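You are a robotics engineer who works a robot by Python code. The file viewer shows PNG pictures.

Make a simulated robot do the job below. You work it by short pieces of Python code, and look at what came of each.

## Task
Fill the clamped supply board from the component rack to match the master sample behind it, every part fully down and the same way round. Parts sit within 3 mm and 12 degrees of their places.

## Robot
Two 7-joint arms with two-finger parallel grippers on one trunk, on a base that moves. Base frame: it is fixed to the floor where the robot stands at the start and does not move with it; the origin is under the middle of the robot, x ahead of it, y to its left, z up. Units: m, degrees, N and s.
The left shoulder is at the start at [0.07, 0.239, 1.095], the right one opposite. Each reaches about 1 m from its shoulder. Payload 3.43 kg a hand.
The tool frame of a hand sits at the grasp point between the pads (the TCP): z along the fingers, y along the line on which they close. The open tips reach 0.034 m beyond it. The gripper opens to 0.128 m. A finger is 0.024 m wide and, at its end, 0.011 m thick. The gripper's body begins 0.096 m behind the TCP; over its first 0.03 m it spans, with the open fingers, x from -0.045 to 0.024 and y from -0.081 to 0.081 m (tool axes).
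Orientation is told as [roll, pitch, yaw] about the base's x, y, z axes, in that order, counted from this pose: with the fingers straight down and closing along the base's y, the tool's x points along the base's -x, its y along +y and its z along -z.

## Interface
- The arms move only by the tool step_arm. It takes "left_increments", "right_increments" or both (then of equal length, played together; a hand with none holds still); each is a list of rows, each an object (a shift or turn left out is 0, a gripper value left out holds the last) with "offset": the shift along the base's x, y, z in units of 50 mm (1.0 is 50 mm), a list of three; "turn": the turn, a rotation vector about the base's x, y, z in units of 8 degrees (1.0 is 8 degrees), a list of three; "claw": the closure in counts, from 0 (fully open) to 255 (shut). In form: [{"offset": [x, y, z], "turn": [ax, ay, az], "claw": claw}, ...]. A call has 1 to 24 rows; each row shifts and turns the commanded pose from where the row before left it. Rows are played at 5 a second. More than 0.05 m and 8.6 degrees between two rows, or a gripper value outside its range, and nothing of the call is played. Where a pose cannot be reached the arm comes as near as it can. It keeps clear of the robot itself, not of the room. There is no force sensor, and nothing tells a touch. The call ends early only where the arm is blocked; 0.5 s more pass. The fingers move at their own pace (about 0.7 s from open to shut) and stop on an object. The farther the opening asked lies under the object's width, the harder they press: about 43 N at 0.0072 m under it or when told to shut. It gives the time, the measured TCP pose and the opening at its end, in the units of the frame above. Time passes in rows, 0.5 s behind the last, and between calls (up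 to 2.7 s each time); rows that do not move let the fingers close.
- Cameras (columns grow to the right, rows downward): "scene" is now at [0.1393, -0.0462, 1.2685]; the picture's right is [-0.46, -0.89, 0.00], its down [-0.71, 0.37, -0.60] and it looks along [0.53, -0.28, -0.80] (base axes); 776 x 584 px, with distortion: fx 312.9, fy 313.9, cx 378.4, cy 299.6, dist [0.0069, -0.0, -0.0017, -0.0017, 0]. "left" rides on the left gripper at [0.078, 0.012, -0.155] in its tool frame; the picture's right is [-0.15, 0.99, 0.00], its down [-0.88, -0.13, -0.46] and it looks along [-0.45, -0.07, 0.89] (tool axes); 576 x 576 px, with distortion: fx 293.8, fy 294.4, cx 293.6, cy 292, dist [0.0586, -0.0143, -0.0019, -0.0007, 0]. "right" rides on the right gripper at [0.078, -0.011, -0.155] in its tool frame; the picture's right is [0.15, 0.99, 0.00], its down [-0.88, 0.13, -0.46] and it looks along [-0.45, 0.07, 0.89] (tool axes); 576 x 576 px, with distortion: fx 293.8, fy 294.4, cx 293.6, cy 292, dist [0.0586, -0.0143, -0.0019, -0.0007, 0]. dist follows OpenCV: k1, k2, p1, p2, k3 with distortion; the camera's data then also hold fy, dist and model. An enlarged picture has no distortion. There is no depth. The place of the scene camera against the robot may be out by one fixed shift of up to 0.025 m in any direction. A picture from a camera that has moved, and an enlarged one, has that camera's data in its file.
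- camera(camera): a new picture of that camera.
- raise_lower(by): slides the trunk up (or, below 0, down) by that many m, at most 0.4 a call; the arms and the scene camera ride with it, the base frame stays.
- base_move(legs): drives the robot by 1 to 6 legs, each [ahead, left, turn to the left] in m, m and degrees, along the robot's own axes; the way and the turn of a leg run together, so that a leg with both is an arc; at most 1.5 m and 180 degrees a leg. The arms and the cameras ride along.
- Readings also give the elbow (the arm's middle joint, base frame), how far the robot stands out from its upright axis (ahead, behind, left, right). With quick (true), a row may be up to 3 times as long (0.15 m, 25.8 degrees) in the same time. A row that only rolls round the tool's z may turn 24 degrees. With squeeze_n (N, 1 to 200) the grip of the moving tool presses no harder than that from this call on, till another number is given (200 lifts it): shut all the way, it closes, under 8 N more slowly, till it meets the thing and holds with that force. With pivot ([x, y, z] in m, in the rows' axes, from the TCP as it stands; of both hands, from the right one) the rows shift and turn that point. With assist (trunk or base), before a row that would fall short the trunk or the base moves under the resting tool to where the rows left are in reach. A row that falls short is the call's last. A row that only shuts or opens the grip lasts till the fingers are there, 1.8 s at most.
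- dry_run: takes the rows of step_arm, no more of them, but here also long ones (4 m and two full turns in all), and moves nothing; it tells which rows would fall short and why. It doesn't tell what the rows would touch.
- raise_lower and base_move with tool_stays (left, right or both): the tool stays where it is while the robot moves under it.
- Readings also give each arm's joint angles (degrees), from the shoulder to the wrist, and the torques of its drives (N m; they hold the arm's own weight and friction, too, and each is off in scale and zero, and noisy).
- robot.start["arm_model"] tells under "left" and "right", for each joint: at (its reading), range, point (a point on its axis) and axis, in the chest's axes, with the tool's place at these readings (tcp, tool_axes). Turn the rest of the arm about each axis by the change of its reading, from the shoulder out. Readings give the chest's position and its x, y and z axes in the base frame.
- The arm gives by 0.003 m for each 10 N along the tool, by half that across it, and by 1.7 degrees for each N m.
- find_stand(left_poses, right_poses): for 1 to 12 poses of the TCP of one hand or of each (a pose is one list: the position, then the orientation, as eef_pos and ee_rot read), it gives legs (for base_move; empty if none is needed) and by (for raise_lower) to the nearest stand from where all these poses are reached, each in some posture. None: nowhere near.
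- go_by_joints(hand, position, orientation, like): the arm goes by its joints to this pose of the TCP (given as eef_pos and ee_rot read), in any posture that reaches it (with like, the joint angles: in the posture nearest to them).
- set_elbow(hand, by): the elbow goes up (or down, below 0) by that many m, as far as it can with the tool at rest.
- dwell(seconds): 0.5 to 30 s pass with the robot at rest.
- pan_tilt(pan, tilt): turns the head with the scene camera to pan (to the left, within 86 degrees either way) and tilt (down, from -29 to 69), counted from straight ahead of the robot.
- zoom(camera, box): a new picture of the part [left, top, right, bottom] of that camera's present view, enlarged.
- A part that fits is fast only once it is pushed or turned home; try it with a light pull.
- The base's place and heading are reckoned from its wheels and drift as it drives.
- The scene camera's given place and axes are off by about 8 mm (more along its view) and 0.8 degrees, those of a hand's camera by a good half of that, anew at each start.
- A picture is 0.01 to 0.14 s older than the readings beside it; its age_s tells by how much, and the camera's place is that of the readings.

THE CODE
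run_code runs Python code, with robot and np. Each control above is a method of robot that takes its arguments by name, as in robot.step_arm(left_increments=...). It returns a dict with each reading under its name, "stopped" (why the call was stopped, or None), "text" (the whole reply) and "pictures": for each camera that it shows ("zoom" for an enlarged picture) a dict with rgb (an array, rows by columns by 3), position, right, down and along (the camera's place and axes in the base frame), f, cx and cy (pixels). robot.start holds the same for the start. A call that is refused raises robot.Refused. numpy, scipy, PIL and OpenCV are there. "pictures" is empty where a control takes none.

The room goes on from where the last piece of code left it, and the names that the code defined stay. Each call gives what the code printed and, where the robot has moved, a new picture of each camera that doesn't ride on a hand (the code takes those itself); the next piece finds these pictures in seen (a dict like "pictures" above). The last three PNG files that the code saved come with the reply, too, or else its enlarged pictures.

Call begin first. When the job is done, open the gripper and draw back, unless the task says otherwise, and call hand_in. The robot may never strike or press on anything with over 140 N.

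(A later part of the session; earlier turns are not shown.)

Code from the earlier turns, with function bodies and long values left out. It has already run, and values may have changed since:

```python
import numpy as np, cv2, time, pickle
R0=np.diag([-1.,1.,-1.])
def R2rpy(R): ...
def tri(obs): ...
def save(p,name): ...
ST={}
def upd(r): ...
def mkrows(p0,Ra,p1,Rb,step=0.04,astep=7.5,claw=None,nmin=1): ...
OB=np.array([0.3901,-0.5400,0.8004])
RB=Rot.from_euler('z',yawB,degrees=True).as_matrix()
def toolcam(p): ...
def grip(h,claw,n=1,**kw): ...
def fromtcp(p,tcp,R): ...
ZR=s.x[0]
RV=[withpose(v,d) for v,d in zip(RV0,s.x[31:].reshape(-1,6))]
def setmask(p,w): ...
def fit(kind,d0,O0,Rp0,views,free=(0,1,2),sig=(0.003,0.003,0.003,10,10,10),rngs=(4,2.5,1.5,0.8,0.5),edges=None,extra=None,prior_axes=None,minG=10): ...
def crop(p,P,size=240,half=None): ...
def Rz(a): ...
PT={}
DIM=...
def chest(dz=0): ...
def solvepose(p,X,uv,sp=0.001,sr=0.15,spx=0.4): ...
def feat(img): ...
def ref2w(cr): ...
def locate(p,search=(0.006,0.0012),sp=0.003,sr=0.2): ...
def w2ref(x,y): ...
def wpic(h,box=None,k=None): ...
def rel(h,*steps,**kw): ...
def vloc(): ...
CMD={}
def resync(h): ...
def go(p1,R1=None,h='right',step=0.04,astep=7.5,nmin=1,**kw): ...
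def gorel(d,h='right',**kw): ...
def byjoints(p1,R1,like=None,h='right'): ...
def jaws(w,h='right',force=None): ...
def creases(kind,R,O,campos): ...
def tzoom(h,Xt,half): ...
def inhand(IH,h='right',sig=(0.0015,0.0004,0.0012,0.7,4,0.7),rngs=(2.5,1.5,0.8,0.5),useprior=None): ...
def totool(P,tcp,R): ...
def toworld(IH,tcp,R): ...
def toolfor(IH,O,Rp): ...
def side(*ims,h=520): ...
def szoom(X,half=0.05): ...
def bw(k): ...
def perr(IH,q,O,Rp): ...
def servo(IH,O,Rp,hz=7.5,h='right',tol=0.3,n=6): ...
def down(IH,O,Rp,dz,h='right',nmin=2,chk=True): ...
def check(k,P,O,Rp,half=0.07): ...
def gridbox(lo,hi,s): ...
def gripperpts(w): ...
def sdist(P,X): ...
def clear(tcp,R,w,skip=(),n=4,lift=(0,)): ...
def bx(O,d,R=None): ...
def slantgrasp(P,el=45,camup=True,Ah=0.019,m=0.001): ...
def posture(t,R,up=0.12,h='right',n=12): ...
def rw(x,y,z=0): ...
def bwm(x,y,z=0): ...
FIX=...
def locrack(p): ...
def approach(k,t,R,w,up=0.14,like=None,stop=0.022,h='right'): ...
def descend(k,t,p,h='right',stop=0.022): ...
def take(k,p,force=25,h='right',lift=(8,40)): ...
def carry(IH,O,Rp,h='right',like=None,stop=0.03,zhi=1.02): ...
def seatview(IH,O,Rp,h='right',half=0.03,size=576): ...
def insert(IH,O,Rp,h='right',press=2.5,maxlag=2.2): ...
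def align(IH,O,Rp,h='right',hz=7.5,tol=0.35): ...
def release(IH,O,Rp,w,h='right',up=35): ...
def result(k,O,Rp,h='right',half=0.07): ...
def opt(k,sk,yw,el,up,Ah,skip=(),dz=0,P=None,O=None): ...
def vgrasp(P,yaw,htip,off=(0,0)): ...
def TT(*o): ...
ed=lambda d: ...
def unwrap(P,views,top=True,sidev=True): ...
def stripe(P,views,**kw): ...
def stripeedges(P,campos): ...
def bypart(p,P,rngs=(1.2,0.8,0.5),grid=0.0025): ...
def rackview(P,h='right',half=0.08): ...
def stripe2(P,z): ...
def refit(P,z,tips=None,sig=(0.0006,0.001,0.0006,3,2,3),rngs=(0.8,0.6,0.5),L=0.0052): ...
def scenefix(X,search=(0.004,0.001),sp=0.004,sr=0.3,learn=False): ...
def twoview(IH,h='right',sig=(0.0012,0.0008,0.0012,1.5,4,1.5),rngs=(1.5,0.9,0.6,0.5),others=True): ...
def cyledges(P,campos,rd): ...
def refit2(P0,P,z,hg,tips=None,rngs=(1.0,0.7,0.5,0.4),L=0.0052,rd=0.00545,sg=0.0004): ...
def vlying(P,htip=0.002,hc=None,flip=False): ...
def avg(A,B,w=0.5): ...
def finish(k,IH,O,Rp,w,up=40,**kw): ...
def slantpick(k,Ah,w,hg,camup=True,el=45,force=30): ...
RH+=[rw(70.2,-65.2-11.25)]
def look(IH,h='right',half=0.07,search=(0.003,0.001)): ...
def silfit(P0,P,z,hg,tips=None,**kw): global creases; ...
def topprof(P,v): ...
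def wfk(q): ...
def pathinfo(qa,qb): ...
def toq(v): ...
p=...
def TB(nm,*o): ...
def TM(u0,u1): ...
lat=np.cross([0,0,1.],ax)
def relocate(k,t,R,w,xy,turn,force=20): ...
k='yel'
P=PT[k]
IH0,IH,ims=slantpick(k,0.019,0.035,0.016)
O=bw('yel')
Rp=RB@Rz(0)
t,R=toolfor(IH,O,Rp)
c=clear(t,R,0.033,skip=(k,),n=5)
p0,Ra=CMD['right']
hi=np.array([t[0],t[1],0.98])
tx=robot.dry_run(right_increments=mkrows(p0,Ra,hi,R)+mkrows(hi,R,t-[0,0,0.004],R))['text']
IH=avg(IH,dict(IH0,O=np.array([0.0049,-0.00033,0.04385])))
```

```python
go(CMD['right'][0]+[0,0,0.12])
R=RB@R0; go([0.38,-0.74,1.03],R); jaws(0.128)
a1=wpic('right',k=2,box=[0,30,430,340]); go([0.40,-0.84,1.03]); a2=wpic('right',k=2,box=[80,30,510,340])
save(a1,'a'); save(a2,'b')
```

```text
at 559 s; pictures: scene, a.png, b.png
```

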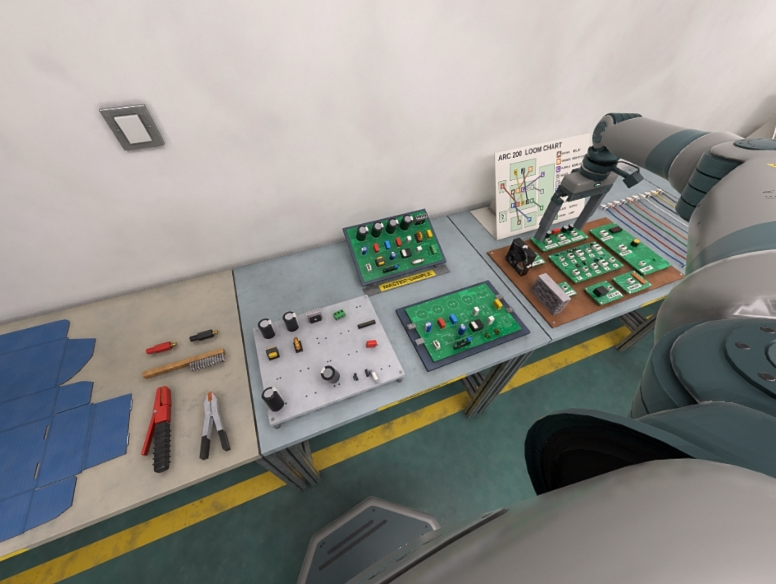

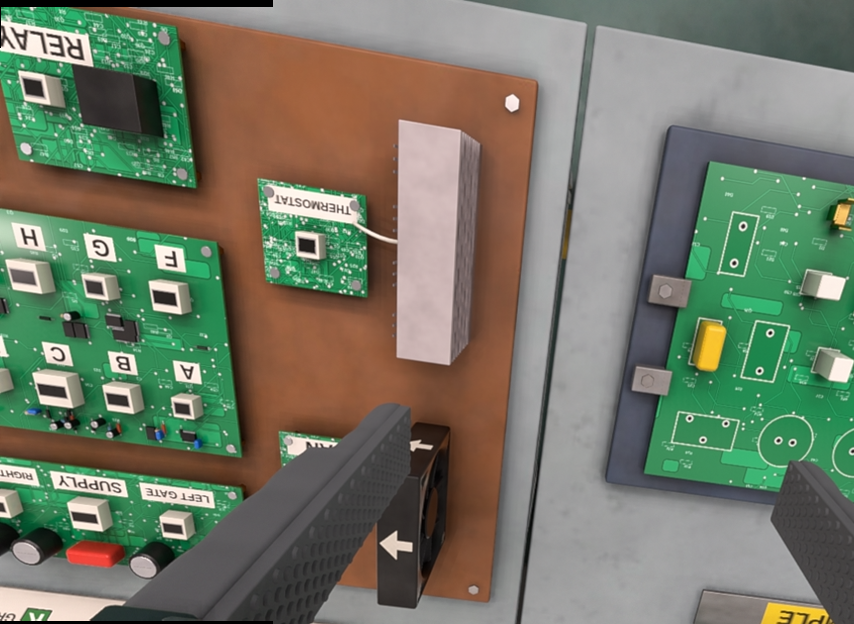

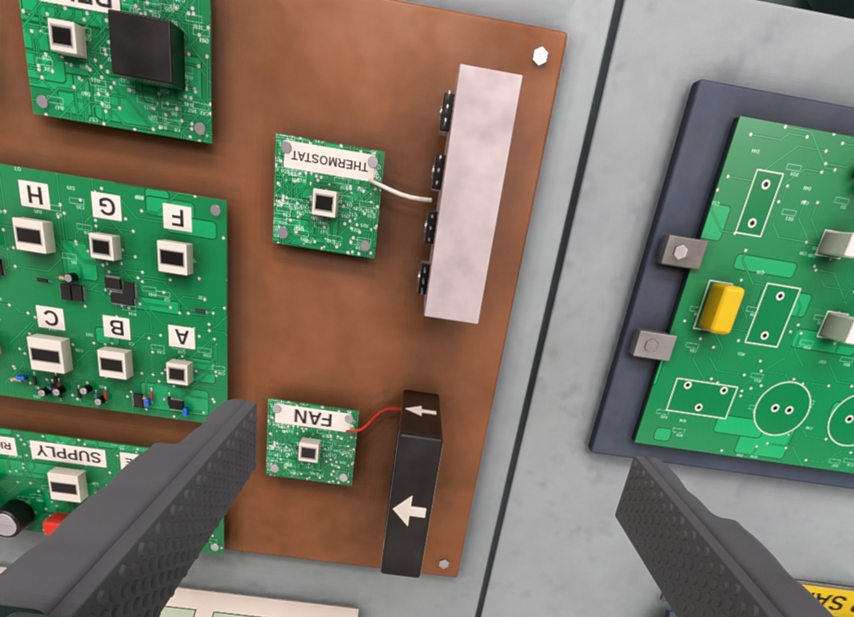

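```python
for nm,u,v in [('hs',(399,120),(460,65)),('hs',(461,130),(522,74)),('hs',(450,364),(478,324)),('fan',(416,608),(419,576)),('fan',(419,478),(442,437))]:
    X,e=tri([(a1,u),(a2,v)]); print(nm,((X-OB)@RB*1000).round(),e)
_gp=gripperpts
def gripperpts(w):
    G=_gp(w); G['cube']=gridbox((-0.09,-0.035,-0.20),(-0.04,0.035,-0.125),0.008); return G
```

```text
hs [ -81. -306.   59.] [0.4, 0.5]
hs [ -82. -277.   59.] [0.5, 0.5]
hs [  28. -277.   60.] [0.7, 0.7]
fan [ 176. -287.   81.] [0.6, 0.6]
fan [  86. -287.   82.] [1.6, 1.6]
at 559 s; pictures: none, as the robot has not moved
```

```python
FIX['nhs']=bx(bwm(-27,-291.5,-10),(112,31,71)); FIX['fan']=bx(bwm(131,-297,-10),(92,22,93))
FIX.pop('clampR'); FIX.pop('clampL')
for nm,x_,y_ in (('cR1',-19.5,-158),('cR2',35,-158),('cL1',-20.5,148),('cL2',35,148)): FIX[nm]=bx(bwm(x_,y_),(17,24,8.5))
P=PT['term']
for el,Ah in ((45,0.019),(40,0.0175),(35,0.016)):
    t,R=slantgrasp(P,el,False,Ah); ih=totool(P,t,R); t2,R2=toolfor(ih,bw('term'),RB@Rz(180))
    print(el,'pick',clear(t,R,0.039,skip=('term','rack'),n=3),clear(t,R,0.039,skip=[k_ for k_ in list(PT)+list(FIX) if k_!='rack'],n=4)[1:2])
    print('   place',clear(t2,R2,0.038,skip=('term',),n=7))
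```

```text
45 pick [(15.0, 'finger', 'hs'), (28.6, 'finger', 'rslot'), (38.5, 'cam', 'rclip-1')] [(51.2, 'cam', 'rack')]
   place [(-1.7, 'cube', 'nhs'), (2.0, 'finger', 'board'), (4.3, 'finger', 'cR1'), (13.7, 'finger', 'yel'), (20.0, 'finger', 'table'), (26.2, 'body', 'nhs'), (39.0, 'finger', 'wh2')]
40 pick [(15.0, 'finger', 'hs'), (22.4, 'cam', 'fuse'), (23.7, 'cam', 'rclip-1')] [(32.7, 'cam', 'rack')]
   place [(2.1, 'finger', 'board'), (4.5, 'finger', 'cR1'), (12.7, 'cube', 'nhs'), (13.7, 'finger', 'yel'), (20.1, 'finger', 'table'), (37.3, 'body', 'nhs'), (39.0, 'finger', 'wh2')]
35 pick [(3.8, 'cam', 'fuse'), (13.1, 'cam', 'rclip-1'), (15.0, 'finger', 'hs')] [(14.0, 'cam', 'rack')]
   place [(2.2, 'finger', 'board'), (4.6, 'finger', 'cR1'), (13.7, 'finger', 'yel'), (20.2, 'finger', 'table'), (26.7, 'cube', 'nhs'), (39.0, 'finger', 'wh2'), (40.7, 'finger', 'bstop-1')]
at 559 s; pictures: none, as the robot has not moved
```

```python
go([0.42,-0.45,1.06]); r=upd(robot.raise_lower(by=-0.06)); resync('right'); print(ST['chest position'])
def rackview(P,h='right',half=0.08):
    t,R=CMD[h]; p=tzoom(h,R.T@(P['O']-t),half); p=fromtcp(p,p['tcp']+[0.0006,-0.0006,-0.0001],p['R']); setmask(p,ST[h+'_opening']); q=locrack(p)
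    if q['inl']<3 and not P.get('rough'):
        ed=stripeedges(P,p['position']) if P['kind']=='cyl' and not P.get('plain') else None
        F=fit(P['kind'],P['d'],P['O'],P['R'],[p],free=(),sig=(0.0007,0.0007,0.0005,0.05,0.05,0.05),prior_axes=np.eye(3),rngs=(2,1.2,0.8,0.5),edges=ed)
        d=P['O']-F['O']; print('by part: shift',(d*1000).round(2),'med',round(F['med'],2),F['n']); q=fromtcp(p,p['tcp']+d,p['R'])
    return q
k='term'; P=PT[k]; t,R=slantgrasp(P,38,False,0.017)
print(clear(t,R,0.039,skip=(k,'rack'),lift=(0,0.02,0.05),n=3))
p=approach(k,t,R,0.039)
save(side(crop(p,P,500,0.035),p),'a')
```

```text
[-0.0766, -0.0004, 1.3379]
[(15.0, 'cam', 'fuse'), (15.0, 'finger', 'hs'), (19.2, 'cam', 'rclip-1')]
margin 18 [ 52.  49. -77. 126.  10. -77.  79.]
byjoints err [0.7 0.1 0.3] [52.3, 49.5, -72.6, 129.3, 13.6, -80.9, 75.7]
rack fix: holes 2 2 err 0.02 shift [0.19 0.33 0.28]
by part: shift [-0.83  0.37  0.73] med 0.14 129
lag [-1.01 -1.4   0.9 ] [39.4, 45.7, -76.6, 114.0, -2.9, -66.6, 81.3]
at 571 s; pictures: scene, a.png
```

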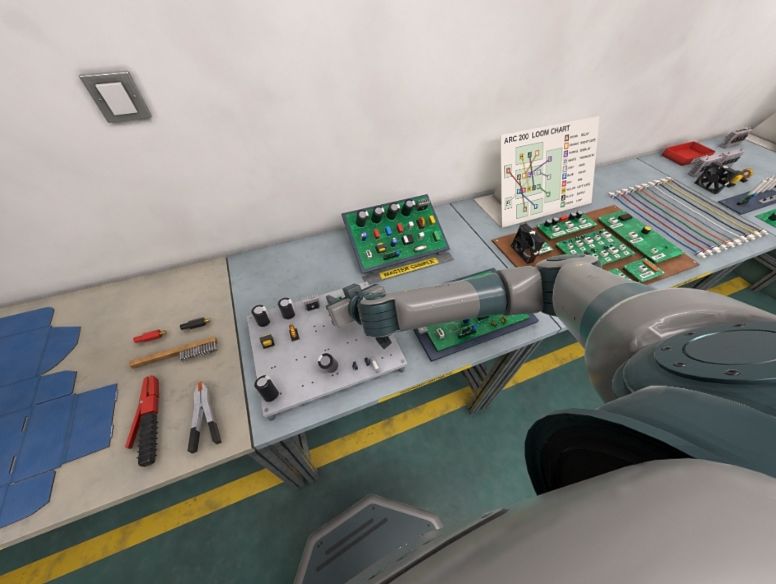

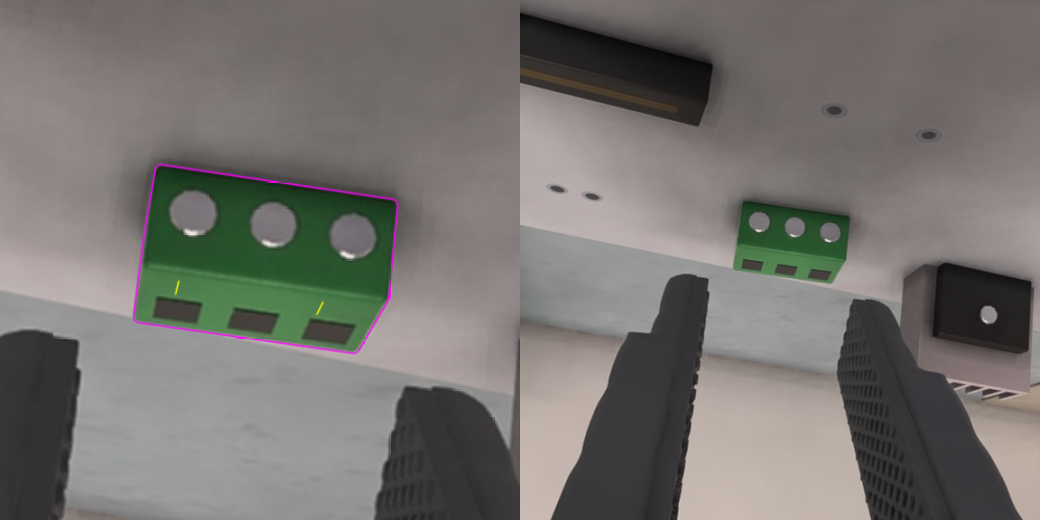

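```python
def descend(k,t,p,h='right',g=0.6):
    bias=p['tcp']-CMD[h][0]
    go(t-bias*g+[0,0,0.004],h=h,nmin=3); go(t-bias*g,h=h,nmin=2)
    p=rackview(PT[k],h); print('at grasp, err',((p['tcp']-t)*1000).round(2)); return p
p=descend(k,t,p); im0=crop(p,P,500,0.03)
IH0=take(k,p,force=30)
zz=toolcam(tzoom('right',IH0['O']+IH0['R'][:,2]*0.01,0.032)); zz['tcp']=np.zeros(3); zz['R']=np.eye(3); setmask(zz,ST['right_opening']-0.0006)
IH,im=silfit(IH0,dict(IH0,O=IH0['O']*[1,0,1]),zz,0.015,rngs=(1.2,0.8,0.5,0.4))
save(side(im0,im),'a')
```

```text
rack fix: holes 2 2 err 0.06 shift [0.29 0.49 0.35]
by part: shift [-0.87  0.68  0.63] med 0.15 127
at grasp, err [ 0.55  0.6  -0.35]
opening 0.0299
opening 0.0299 O [-3.34 -0.53 43.04]
refit O [-3.23 -0.24 43.18] turn since grip, part axes [-0.74 -0.34  0.08] med 0.01 res [-0.1 -0.3  0. ]
at 577 s; pictures: scene, a.png
```

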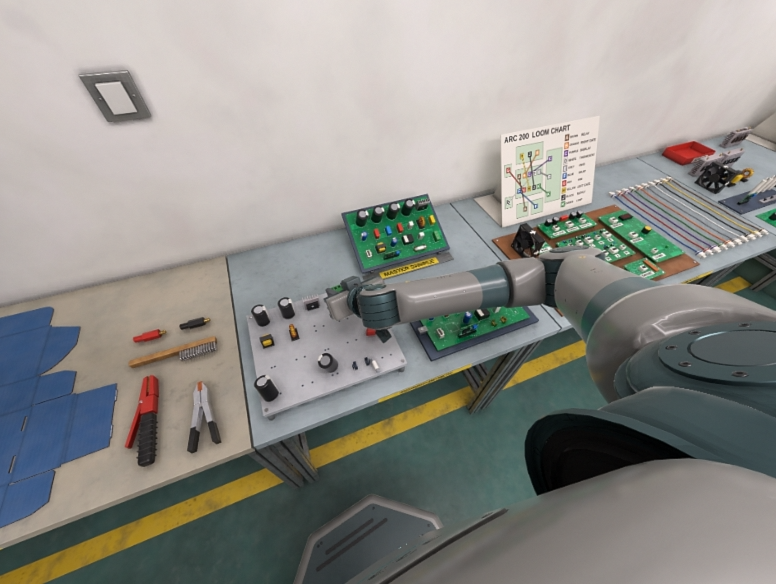

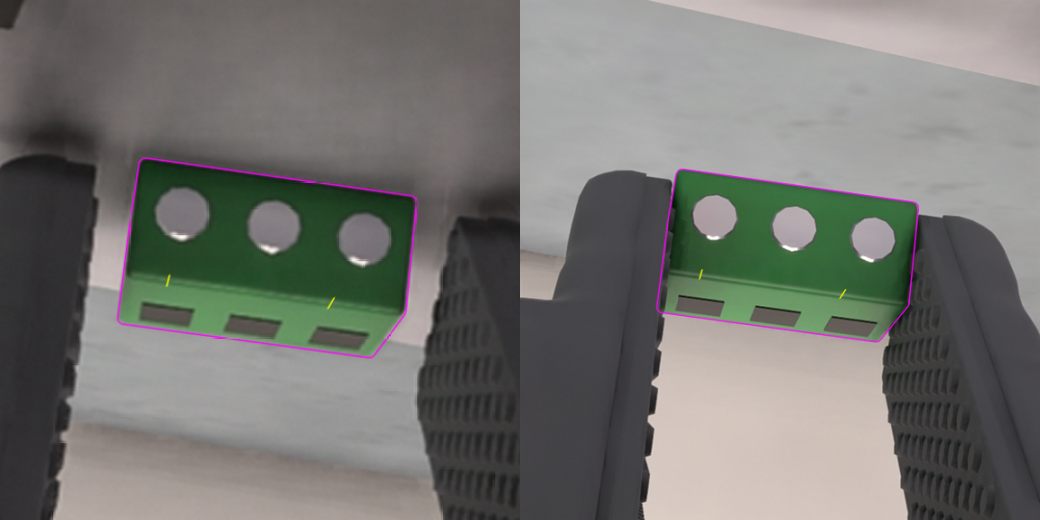

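```python
O=bw('term'); Rp=RB@Rz(180); t,R=toolfor(IH,O,Rp); c=clear(t,R,0.038,skip=(k,),n=5); print(c); assert c[0][0]>1.2
carry(IH,O,Rp,stop=0.03,zhi=1.05)
N3,im2=twoview(IH,rngs=(1.0,0.6,0.5))
s=szoom(bwm(-40,-230,60),0.12)
save(im2,'a'); save(s,'b')
```

```text
[(1.8, 'finger', 'board'), (4.8, 'finger', 'cR1'), (13.5, 'finger', 'yel'), (19.2, 'cube', 'nhs'), (19.8, 'finger', 'table')]
margin 27 [ 23.  93. -45.  71. 137. -82.  67.]
byjoints err [-0.1 -0.  -0.9] [23.0, 93.6, -45.7, 71.9, 137.5, -81.7, 66.9]
opening 0.0299 [19.2, 75.9, -48.3, 54.6, 131.5, -76.9, 55.6]
two views: marks 154 shift (board axes) [-0.23 -0.11  0.98] turn [ 0.02 -0.36 -0.05] med 0.04 182
at 585 s; pictures: scene, a.png, b.png
```

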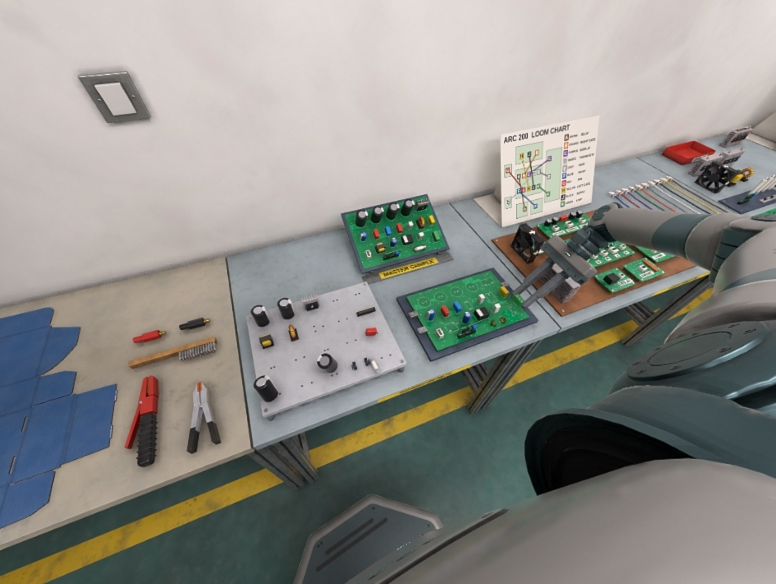

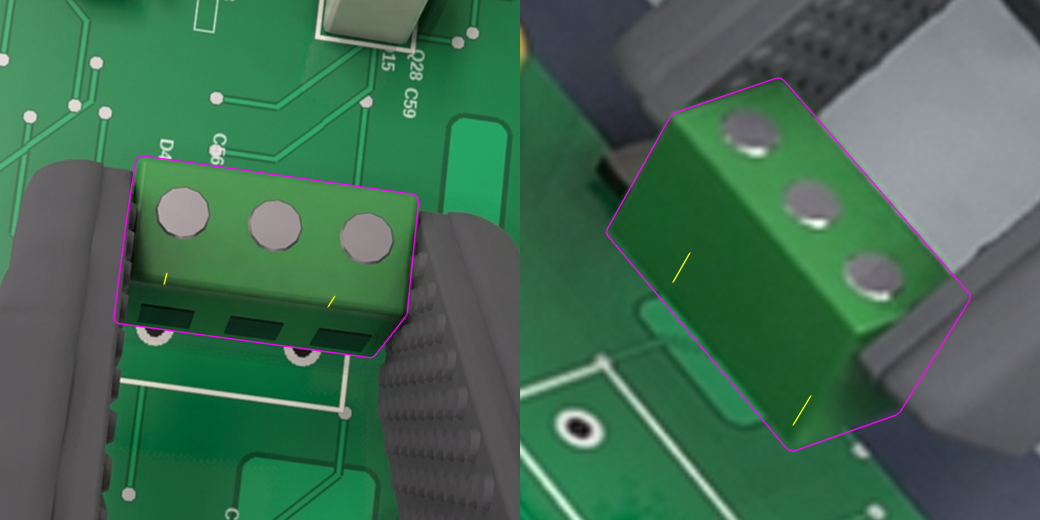

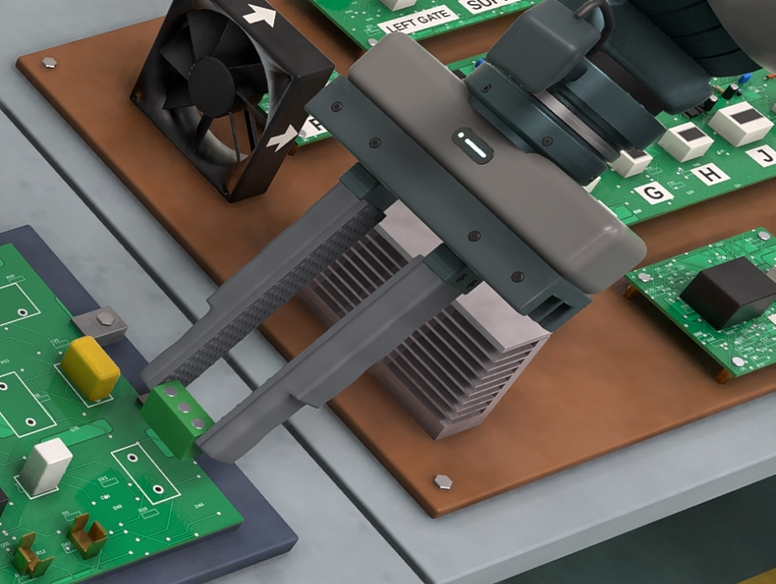

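```python
IH=avg(IH,N3,0.7)
finish(k,IH,O,Rp,0.038)
```

```text
servo [-0.56  0.14 12.44] [ 0.02 -0.34 -0.32] 53
servo [ 0.42 -0.08  7.65] [-0.09  0.36  0.09] 43
servo [ 0.51 -0.12  7.54] [ 0.32 -0.2   0.12] 46
servo [0.26 0.46 7.6 ] [-0.08  0.04  0.12] 46
servo [0.08 0.54 7.  ] [-0.05  0.11 -0.38] 42
servo [ 0.08 -0.22  7.21] [-0.16 -0.28  0.15] 44
down 2.0 -> seat err [-0.58 -0.15  5.66] [-0.22 -0.32  0.13] lag [-0.68 -0.68 -0.06] open 0.0299
down 2.0 -> seat err [-0.42 -0.62  3.78] [-0.21 -0.29  0.12] lag [-0.49 -1.15  0.06] open 0.0299
down 2.0 -> seat err [0.05 0.14 2.2 ] [-0.22 -0.27  0.13] lag [-0.01 -0.38  0.49] open 0.0299
down 2.0 -> seat err [ 0.08 -0.05 -0.24] [-0.19 -0.26  0.14] lag [ 0.04 -0.6   0.03] open 0.0299
down 2.0 -> seat err [-0.08  0.34 -0.35] [ 0.06 -0.17  0.13] lag [-0.06 -0.37  1.82] open 0.0299
down 2.0 -> seat err [-0.07  0.32 -0.36] [ 0.12 -0.21  0.09] lag [-0.1  -0.44  3.78] open 0.0299
seated True
open 0.0379
at 601 s; pictures: scene, a.png
```

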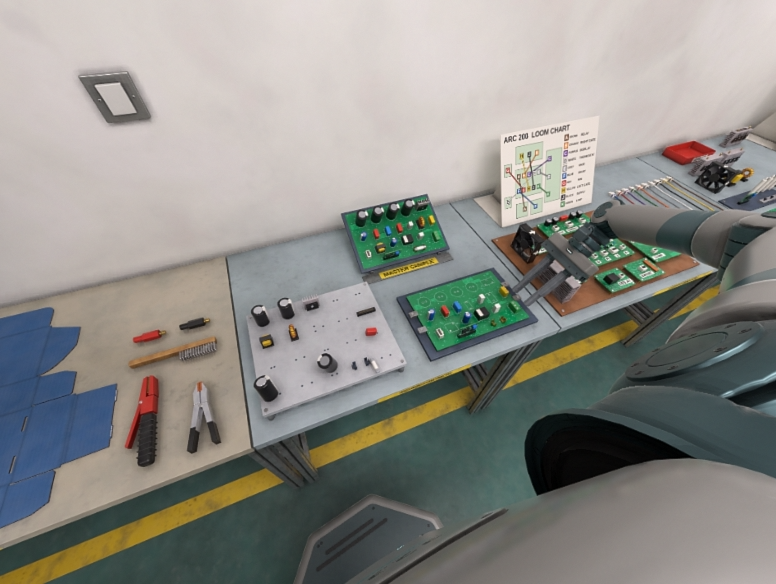

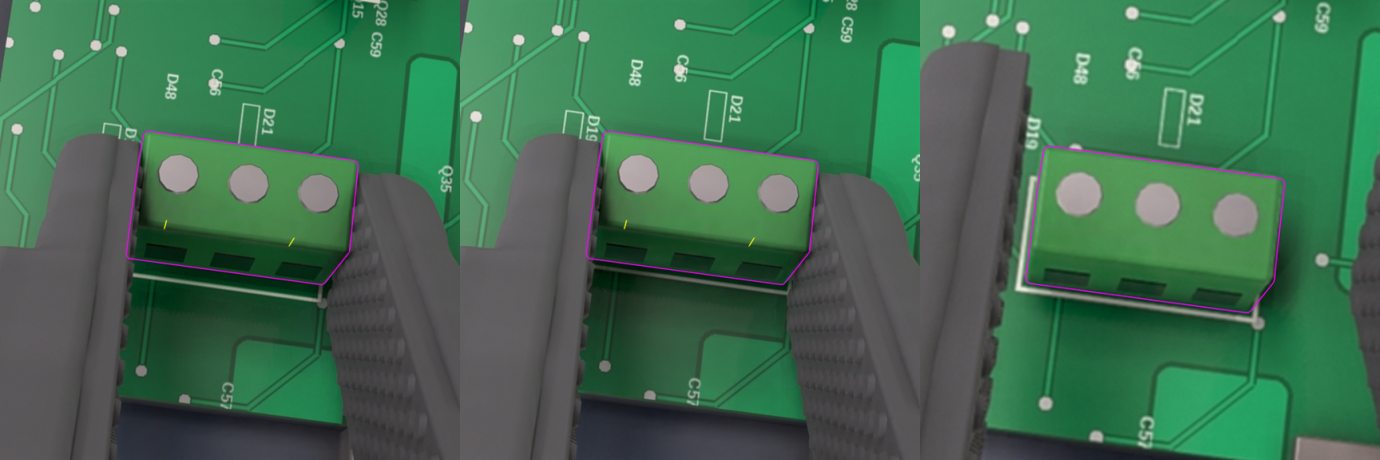

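```python
k='fuse'; P=PT[k]; P['plain']=True
RH+=[]
ax=P['R'][:,2].copy(); ax[2]=0; ax/=np.linalg.norm(ax); cf=P['O']+ax*0.019
R=np.c_[np.cross(ax,[0,0,-1.]),ax,[0,0,-1.]]
if R[1,0]>0: R=R@Rz(180)
t=cf-lat*0.0065; t[2]=ZR+0.0026+0.034
print(clear(t,R,0.045,skip=(k,'rack'),n=3),clear(t,R,0.0372,skip=(k,'rack'),n=2))
go(CMD['right'][0]+[0,0,0.1])
p=approach(k,t,R,0.045); im0=crop(p,P,500,0.035)
assert np.abs(p['tcp']-CMD['right'][0]).max()<0.003
p=descend(k,t,p); im1=crop(p,P,500,0.035)
save(side(im0,im1),'a')
```

```text
[(3.4, 'finger', 'rstop-1'), (4.8, 'finger', 'rclip-1'), (33.5, 'finger', 'rclip1')] [(1.5, 'finger', 'rstop-1'), (4.7, 'finger', 'rclip-1')]
margin 11 [ 80.  51. -97. 133.  75. -83.  -2.]
byjoints err [ 0.4 -0.1 -0.7] [82.0, 52.0, -93.5, 134.7, 79.4, -86.4, -1.6]
rack fix: holes 3 3 err 0.09 shift [-1.52 -0.41  0.18]
lag [-0.16 -0.62 -0.4 ] [67.4, 49.1, -100.9, 125.0, 61.0, -76.4, -3.9]
rack fix: holes 2 2 err 0.18 shift [-0.79  0.16 -0.32]
by part: shift [-0.49  0.07 -0.08] med 0.12 115
at grasp, err [ 0.1  -0.21  0.87]
at 611 s; pictures: scene, a.png
```

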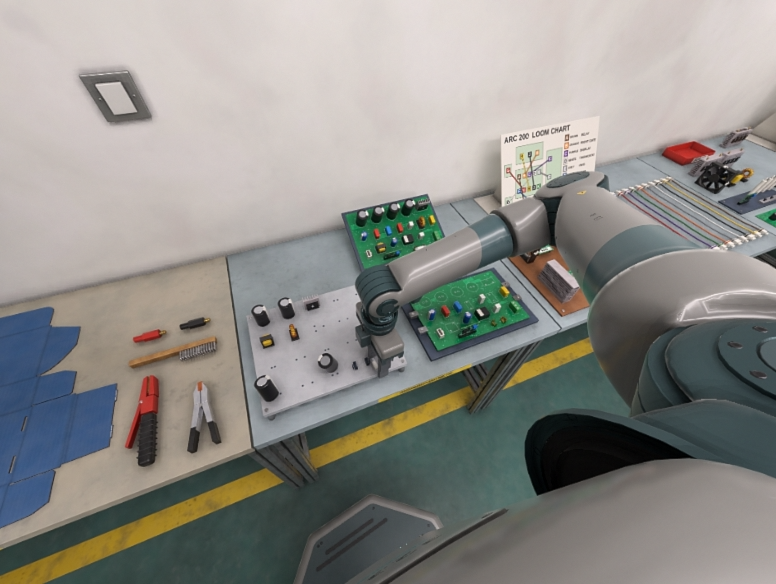

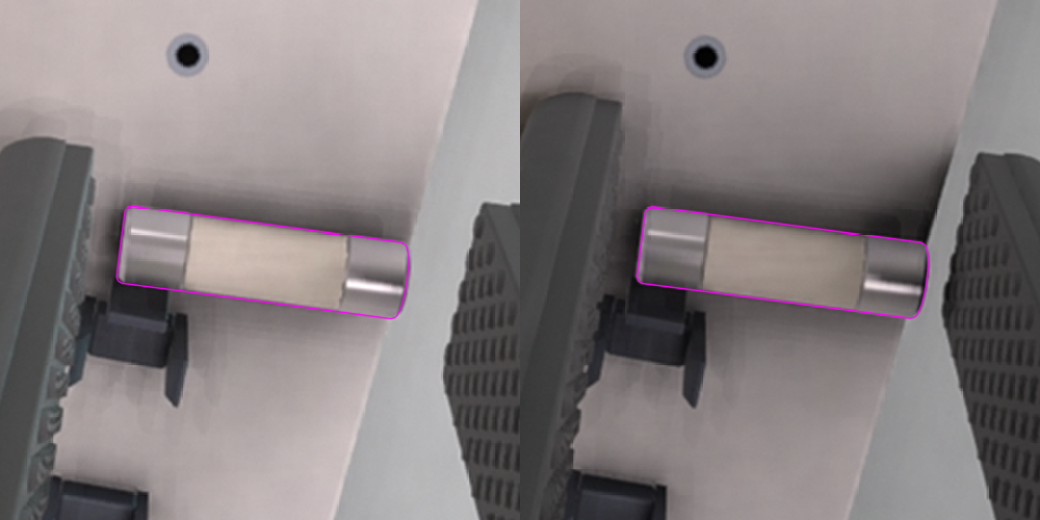

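```python
gorel([0,0,-1.3]); p=rackview(P)
IH0=take(k,p,force=18)
IH0['O'][1]=-np.sign(IH0['R'][1,2])*0.019
N,im,z=inhand(IH0,sig=(0.0006,0.0006,0.0004,1,0.1,1),rngs=(1.2,0.8,0.5)); IH=N
cen=IH['O']+IH['R'][:,2]*0.019; print('centre in tool',cen*1000,IH['R'][:,2])
# use a frame at the fuse's centre with the tool's own axes
FH=dict(kind='box',d=np.array([10.3,38,10.3,0.1])/1000,O=cen.copy(),R=R0.copy())
axh=IH['R'][:,2]*np.sign(IH['R'][1,2]); zz_=np.array([0,0,-1.]); xx_=np.cross(axh,zz_); xx_/=np.linalg.norm(xx_); FH['R']=np.c_[xx_,axh,np.cross(xx_,axh)]
O=bwm(-75.7,-54.4,15.5); Rp=RB.copy(); t,R=toolfor(FH,O,Rp); print(R2rpy(R),clear(t,R,0.045,skip=(k,),n=4))
carry(FH,O,Rp,stop=0.02)
q=look(FH); print(perr(FH,q,O,Rp),q['inl'])
save(side(im,seatview(IH,O,Rp,half=0.035)),'a')
```

```text
rack fix: holes 2 2 err 0.08 shift [-0.58 -0.61 -0.33]
by part: shift [-0.36 -0.58 -0.17] med 0.1 115
opening 0.0373
opening 0.0373 O [-6.56 18.65 31.11]
in hand: O [-7.02 19.   31.05] shift [-0.46  0.   -0.06] turn [-0.12  0.    0.17] med 0.13 120
centre in tool [-7.04    0.0004 31.0764] [-0.001  -1.      0.0013]
[-0.0757 -0.0001 -8.8599] [(1.0, 'finger', 'bstop-1'), (1.0, 'finger', 'bstop1'), (4.5, 'finger', 'bclip-1'), (4.5, 'finger', 'bclip1')]
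margin 29 [ 57.  95. -73. 115.  86. -74.  30.]
byjoints err [ 0.1  0.8 -0.3] [64.7, 95.2, -81.0, 116.3, 84.4, -74.6, 30.7]
opening 0.0373 [51.9, 86.2, -89.9, 106.2, 75.1, -54.5, 33.4]
(array([-0.4301,  0.2059, 19.5295]), array([0.1898, 0.1081, 0.0908])) 54
at 621 s; pictures: scene, a.png
```

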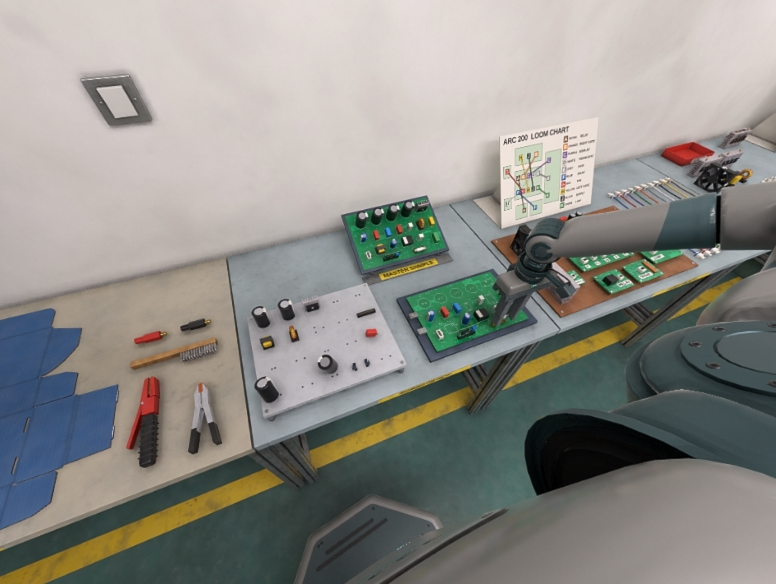

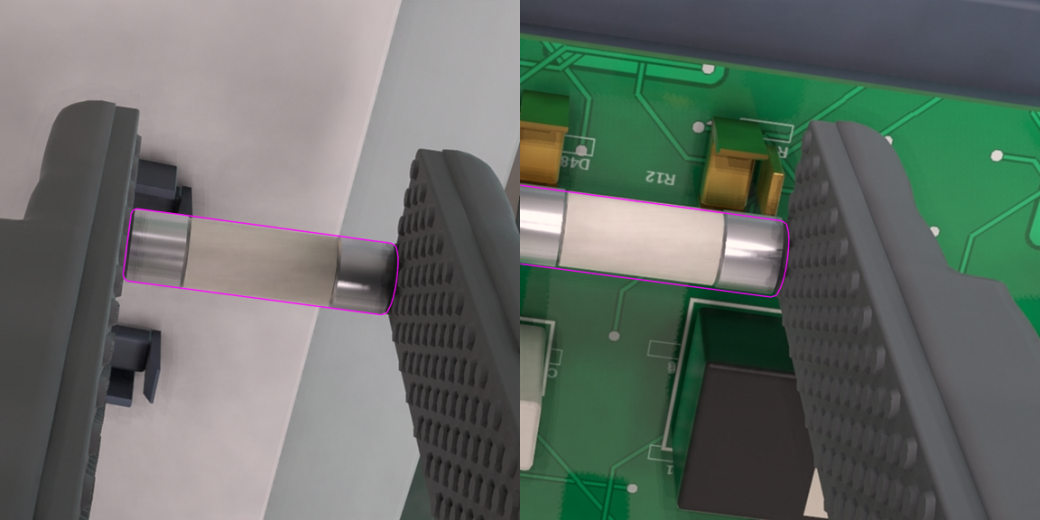

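```python
t,R=toolfor(FH,O+[0,0,0.009],Rp); go(t-(q['tcp']-CMD['right'][0]),nmin=2)
q=servo(FH,O,Rp,hz=4,tol=0.3); insert.bias=(q['tcp']-CMD['right'][0])[2]*1000
e=perr(FH,q,O,Rp)[0]
q,e,lag=down(FH,O,Rp,2.0); q,e,lag=down(FH,O,Rp,max(1.2,e[2]))
cenIH=dict(IH); 
def fv():
    q=look(FH); z=fromtcp(tzoom('right',FH['O'],0.035),q['tcp'],q['R']); return z
im0=fv()['rgb']
print(jaws(0.046)); upd(robot.dwell(seconds=0.5)); gorel([0,0,25],nmin=3)
z=fv(); setmask(z,0.046)
Pf=dict(PT['fuse']); Pf.update(R=RB@np.array([[1,0,0],[0,0,1],[0,-1,0.]]),O=bwm(-75.7,-54.4-19,13))
s=scenefix(O)
s['tcp'],s['R']=z['tcp'],z['R']; setmask(s,0.046)
F=fit('cyl',Pf['d'],Pf['O'],Pf['R'],[z,s],free=(),sig=(0.001,0.001,0.003,5,0.1,2),prior_axes=RB,rngs=(2,1.2,0.7,0.5)); print(((F['O']-OB)@RB*1000).round(2),((F['O']+F['R'][:,2]*0.038-OB)@RB*1000).round(2),F['med'])
save(side(im0,crop(z,F,500),crop(s,F,500),h=500),'a')
```

```text
servo [0.14 0.19 9.82] [0.21 0.06 0.08] 47
servo [ 0.08 -0.32  3.62] [-0.39 -0.15  0.07] 42
servo [ 0.29 -0.72  4.11] [ 0.3   0.22 -0.43] 43
servo [ 0.79 -0.24  3.79] [ 0.13 -0.19  0.07] 44
servo [ 0.17 -0.3   4.22] [-0.3   0.05  0.06] 43
servo [0.31 0.35 3.96] [ 0.18 -0.03  0.05] 40
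down 2.0 -> seat err [-0.62  0.32  1.73] [ 0.17 -0.04  0.07] lag [-0.25 -0.3  -0.08] open 0.0373
down 1.73246725716103 -> seat err [-0.6   0.2   0.55] [ 0.19 -0.03  0.06] lag [-0.23 -0.42  0.47] open 0.0373
0.046
[-75.58 -73.55  15.69] [-75.26 -35.56  14.76] 0.09162158574394821
at 631 s; pictures: scene, a.png
```

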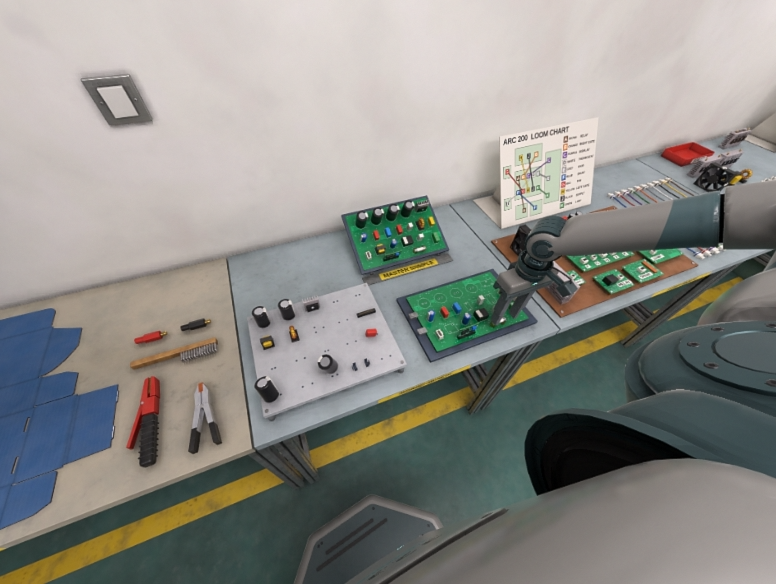

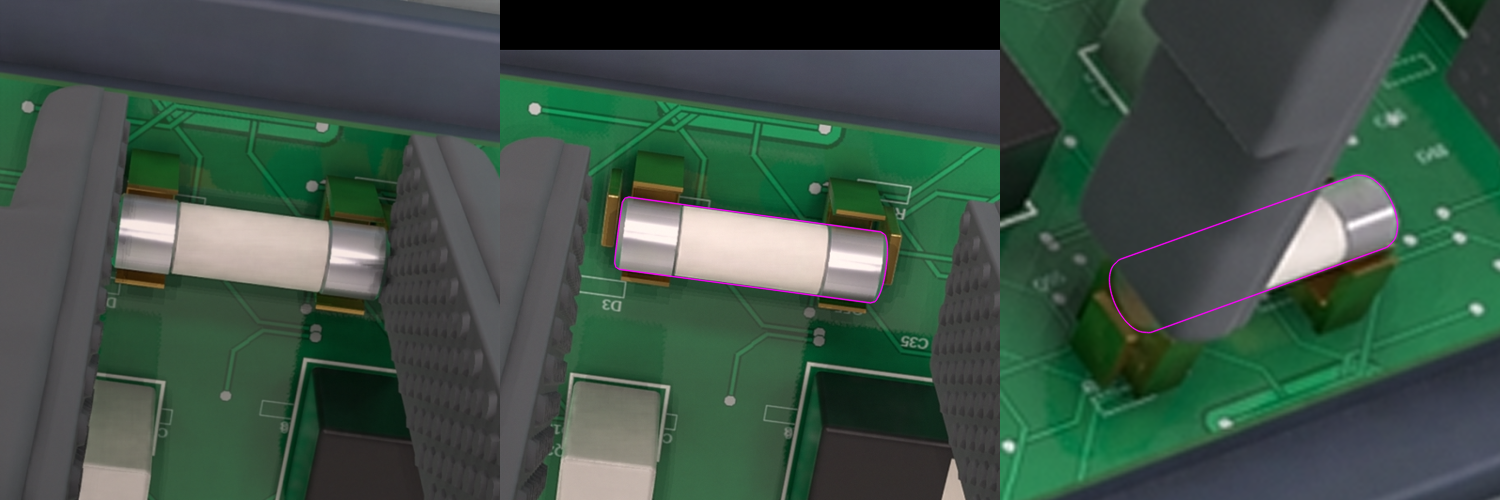

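```python
jaws(0.03)
TIP=dict(kind='box',d=np.array([1,1,1,0.1])/1000,O=np.array([0,-0.0195,0.034]),R=R0.copy())
O=bwm(-75.7,-54.4,0); Rp=RB.copy(); t,R=toolfor(TIP,O+[0,0,0.014],Rp); print(clear(t,R,0.03,skip=(k,),n=4))
t,R=toolfor(TIP,O+[0,0,0.045],Rp); go(t,R); go(t-[0,0,0.015],nmin=2)
q=servo(TIP,O,Rp,hz=24,tol=0.5,n=3); insert.bias=(q['tcp']-CMD['right'][0])[2]*1000
last=99
for i in range(11):
    q,e,lag=down(TIP,O,Rp,2.0)
    if lag[2]>9.5 or (lag[2]>6.5 and abs(last-e[2])<0.1 and e[2]<16): break
    last=e[2]
save(side(q,szoom(O,0.03)),'a')
```

```text
[(3.3, 'finger', 'bclip-1'), (6.3, 'finger', 'bclip1'), (12.5, 'finger', 'bstop-1'), (12.8, 'finger', 'relay')]
servo [-0.3  -0.18 29.57] [ 0.15  0.15 -0.03] 69
servo [ 0.37  0.03 24.05] [ 0.   -0.22 -0.03] 66
down 2.0 -> seat err [ 0.32 -0.06 21.91] [-0.01 -0.2  -0.03] lag [ 0.01 -0.34 -0.48] open 0.0308
down 2.0 -> seat err [ 0.32 -0.15 20.67] [-0.02 -0.22 -0.03] lag [-0.01 -0.42  0.29] open 0.0308
down 2.0 -> seat err [ 0.13 -0.22 19.61] [-0.09 -0.22 -0.04] lag [-0.19 -0.44  1.2 ] open 0.0308
down 2.0 -> seat err [ 0.15 -0.25 18.8 ] [-0.25 -0.27 -0.04] lag [-0.2  -0.37  2.33] open 0.0308
down 2.0 -> seat err [ 0.21 -0.29 18.15] [-0.33 -0.28 -0.04] lag [-0.15 -0.36  3.65] open 0.0308
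down 2.0 -> seat err [ 0.28 -0.31 17.56] [-0.43 -0.3  -0.05] lag [-0.09 -0.32  5.03] open 0.0308
down 2.0 -> seat err [ 0.44 -0.21 14.6 ] [-0.4  -0.28 -0.07] lag [ 0.1  -0.23  4.08] open 0.0308
down 2.0 -> seat err [ 0.43 -0.22 14.54] [-0.45 -0.3  -0.09] lag [ 0.08 -0.21  6.01] open 0.0306
down 2.0 -> seat err [ 0.43 -0.22 14.43] [-0.62 -0.33 -0.12] lag [ 0.07 -0.11  7.84] open 0.0307
down 2.0 -> seat err [ 0.47 -0.22 14.31] [-0.81 -0.35 -0.16] lag [0.11 0.02 9.65] open 0.0307
at 641 s; pictures: scene, a.png
```

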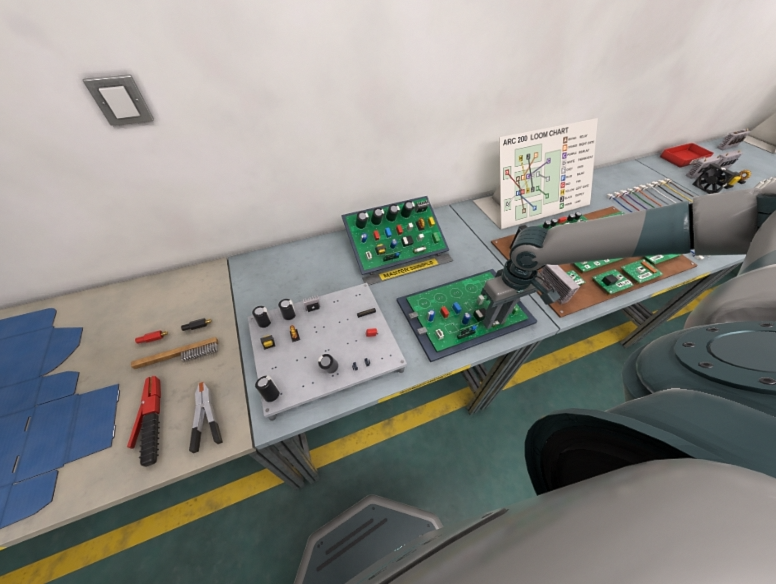

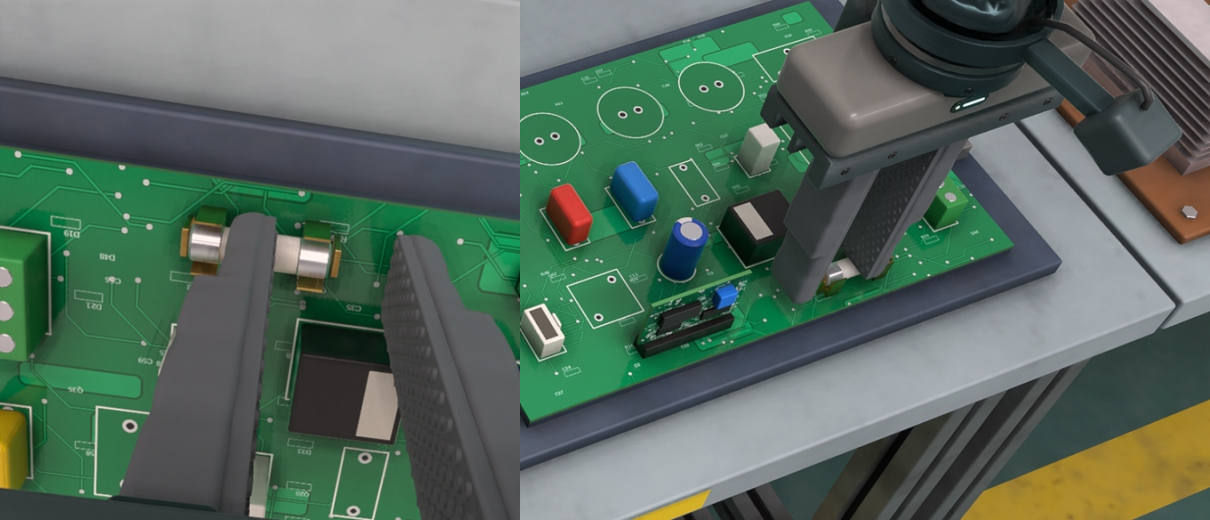

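```python
gorel([0,0,12],nmin=3); gorel([0,0,25],nmin=2); jaws(0.09)
gorel(RB@np.array([0,-19,15]))
q=look(dict(O=np.array([0,0,0.07]))); z=fromtcp(tzoom('right',q['R'].T@(O+[0,0,0.01]-q['tcp']),0.035),q['tcp'],q['R']); setmask(z,0.09)
s=scenefix(O); s['tcp'],s['R']=z['tcp'],z['R']; setmask(s,0.09)
Pf['O']=bwm(-75.7,-54.4-19,9.6); PT['fuse'].update(O=Pf['O'],R=Pf['R'],done=True)
ims=[crop(z,Pf,450,0.028),crop(s,Pf,450,0.028)]
k='red2'; P=PT[k]
F=fit('box',np.array(DIM['film'])/1000,P['O'],P['R'],RV,free=(),rngs=(1.0,0.7,0.5)); P.update(d=F['d'],O=F['O'],R=F['R'])
def along(P,htip,close='y',flip=False):
    """tool along the part's axis, closing along the part's x or y"""
    z=-P['R'][:,2]; y=P['R'][:,1 if close=='y' else 0]*(-1 if flip else 1)
    return P['O']-z*(htip+0.034),np.c_[np.cross(y,z),y,z]
for fl in (False,True):
    t,R=along(P,0.009,'y',fl); ih=totool(P,t,R); print(R2rpy(R).round(),[round(o[0]) for o in posture(t,R)[:1]],clear(t,R,0.02,skip=(k,),n=2))
save(side(*ims,h=450),'a')
```

```text
[ -0. -11.  73.] [25] [(8.6, 'finger', 'rack'), (40.6, 'finger', 'rslot')]
[   0.   11. -107.] [25] [(8.6, 'finger', 'rack'), (40.6, 'finger', 'rslot')]
at 645 s; pictures: scene, a.png
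```

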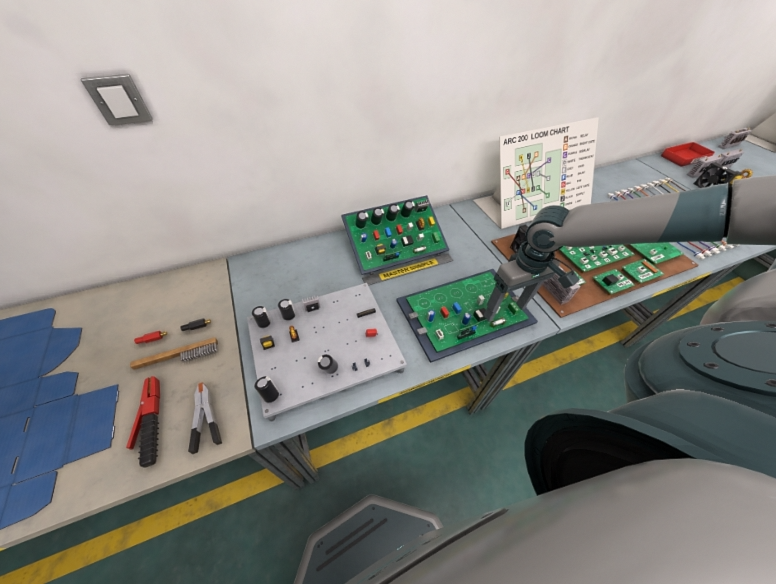

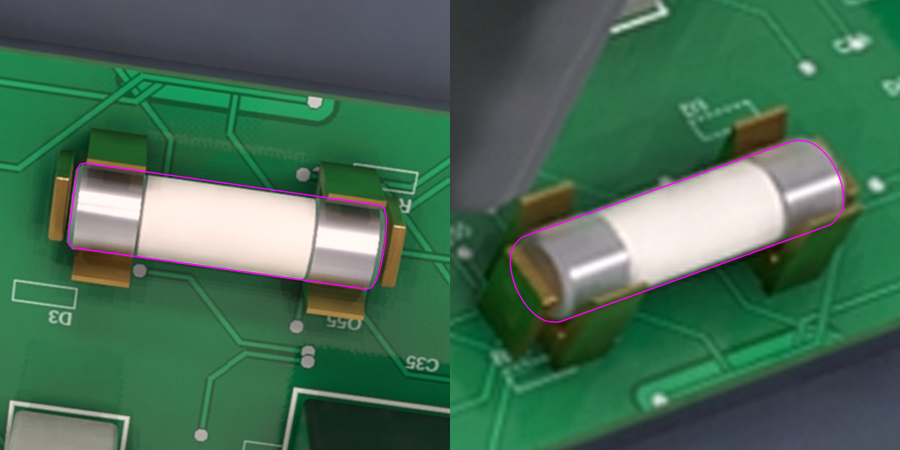

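```python
def take(k,p,force=25,h='right',lift=(8,40),dirv=(0,0,1)):
    IH=totool(PT[k],p['tcp'],p['R'])
    r=grip(h,255,squeeze_n=force); r=upd(robot.dwell(seconds=0.5)); print('opening',r[h+'_opening'])
    gorel(np.array(dirv)*lift[0],h,nmin=4); gorel([0,0,lift[1]],h,nmin=3); print('opening',ST[h+'_opening'],'O',(IH['O']*1000).round(2))
    return IH
t,R=along(P,0.009,'y',False)
p=approach(k,t,R,0.022); assert np.abs(p['tcp']-CMD['right'][0]).max()<0.003
p=descend(k,t,p); im0=crop(p,P,450,0.03); assert np.abs(p['tcp']-t).max()<0.0018
IH0=take(k,p,force=25,dirv=P['R'][:,2])
N,im,z=inhand(dict(IH0,O=IH0['O']*[1,0,1]),sig=(0.0006,0.0004,0.0005,0.7,1.5,0.7),rngs=(1.5,0.8,0.5)); IH=N
O=bw('redR'); 
for yw in (0,180):
    t,R=toolfor(IH,O,RB@Rz(yw))
    if abs(R2rpy(R)[2])<60: Rp=RB@Rz(yw)
t,R=toolfor(IH,O,Rp); c=clear(t,R,0.02,skip=(k,),n=4); print(R2rpy(R),c); assert c[0][0]>1.2
carry(IH,O,Rp,stop=0.018)
N3,im2=twoview(IH,rngs=(1.0,0.6,0.5))
save(side(im0,im,im2,h=420),'a')
```

```text
margin 24 [ 64.  57. -75. 120.  76. -80. -12.]
byjoints err [ 0.4 -0.7  0.4] [65.6, 57.8, -72.2, 121.7, 79.4, -82.9, -11.5]
rack fix: holes 5 5 err 0.07 shift [-0.58 -1.11  0.03]
lag [-0.75 -0.44 -0.39] [53.0, 54.7, -76.8, 113.3, 66.5, -71.4, -15.6]
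rack fix: holes 5 5 err 0.06 shift [-1.42 -0.72 -0.46]
at grasp, err [ 0.19  0.33 -0.03]
opening 0.0121
opening 0.012 O [ 0.39  0.07 42.9 ]
in hand: O [-0.34 -0.08 42.79] shift [-0.73 -0.08 -0.11] turn [-0.06  0.3   0.01] med 0.03 59
[-0.0329 -0.3465 -8.6787] [(8.7, 'finger', 'board'), (9.1, 'finger', 'wh1'), (11.6, 'finger', 'blu'), (18.3, 'finger', 'relay')]
margin 33 [ 61.  82. -71. 106.  83. -82.  33.]
byjoints err [ 0.2 -0.2 -0.6] [57.3, 82.1, -66.9, 106.8, 82.6, -81.9, 33.1]
opening 0.012 [47.6, 74.7, -76.1, 96.6, 74.7, -64.1, 32.7]
two views: marks 189 shift (board axes) [-0.43 -0.09  0.74] turn [0.04 0.67 0.05] med 0.05 68
at 665 s; pictures: scene, a.png
```

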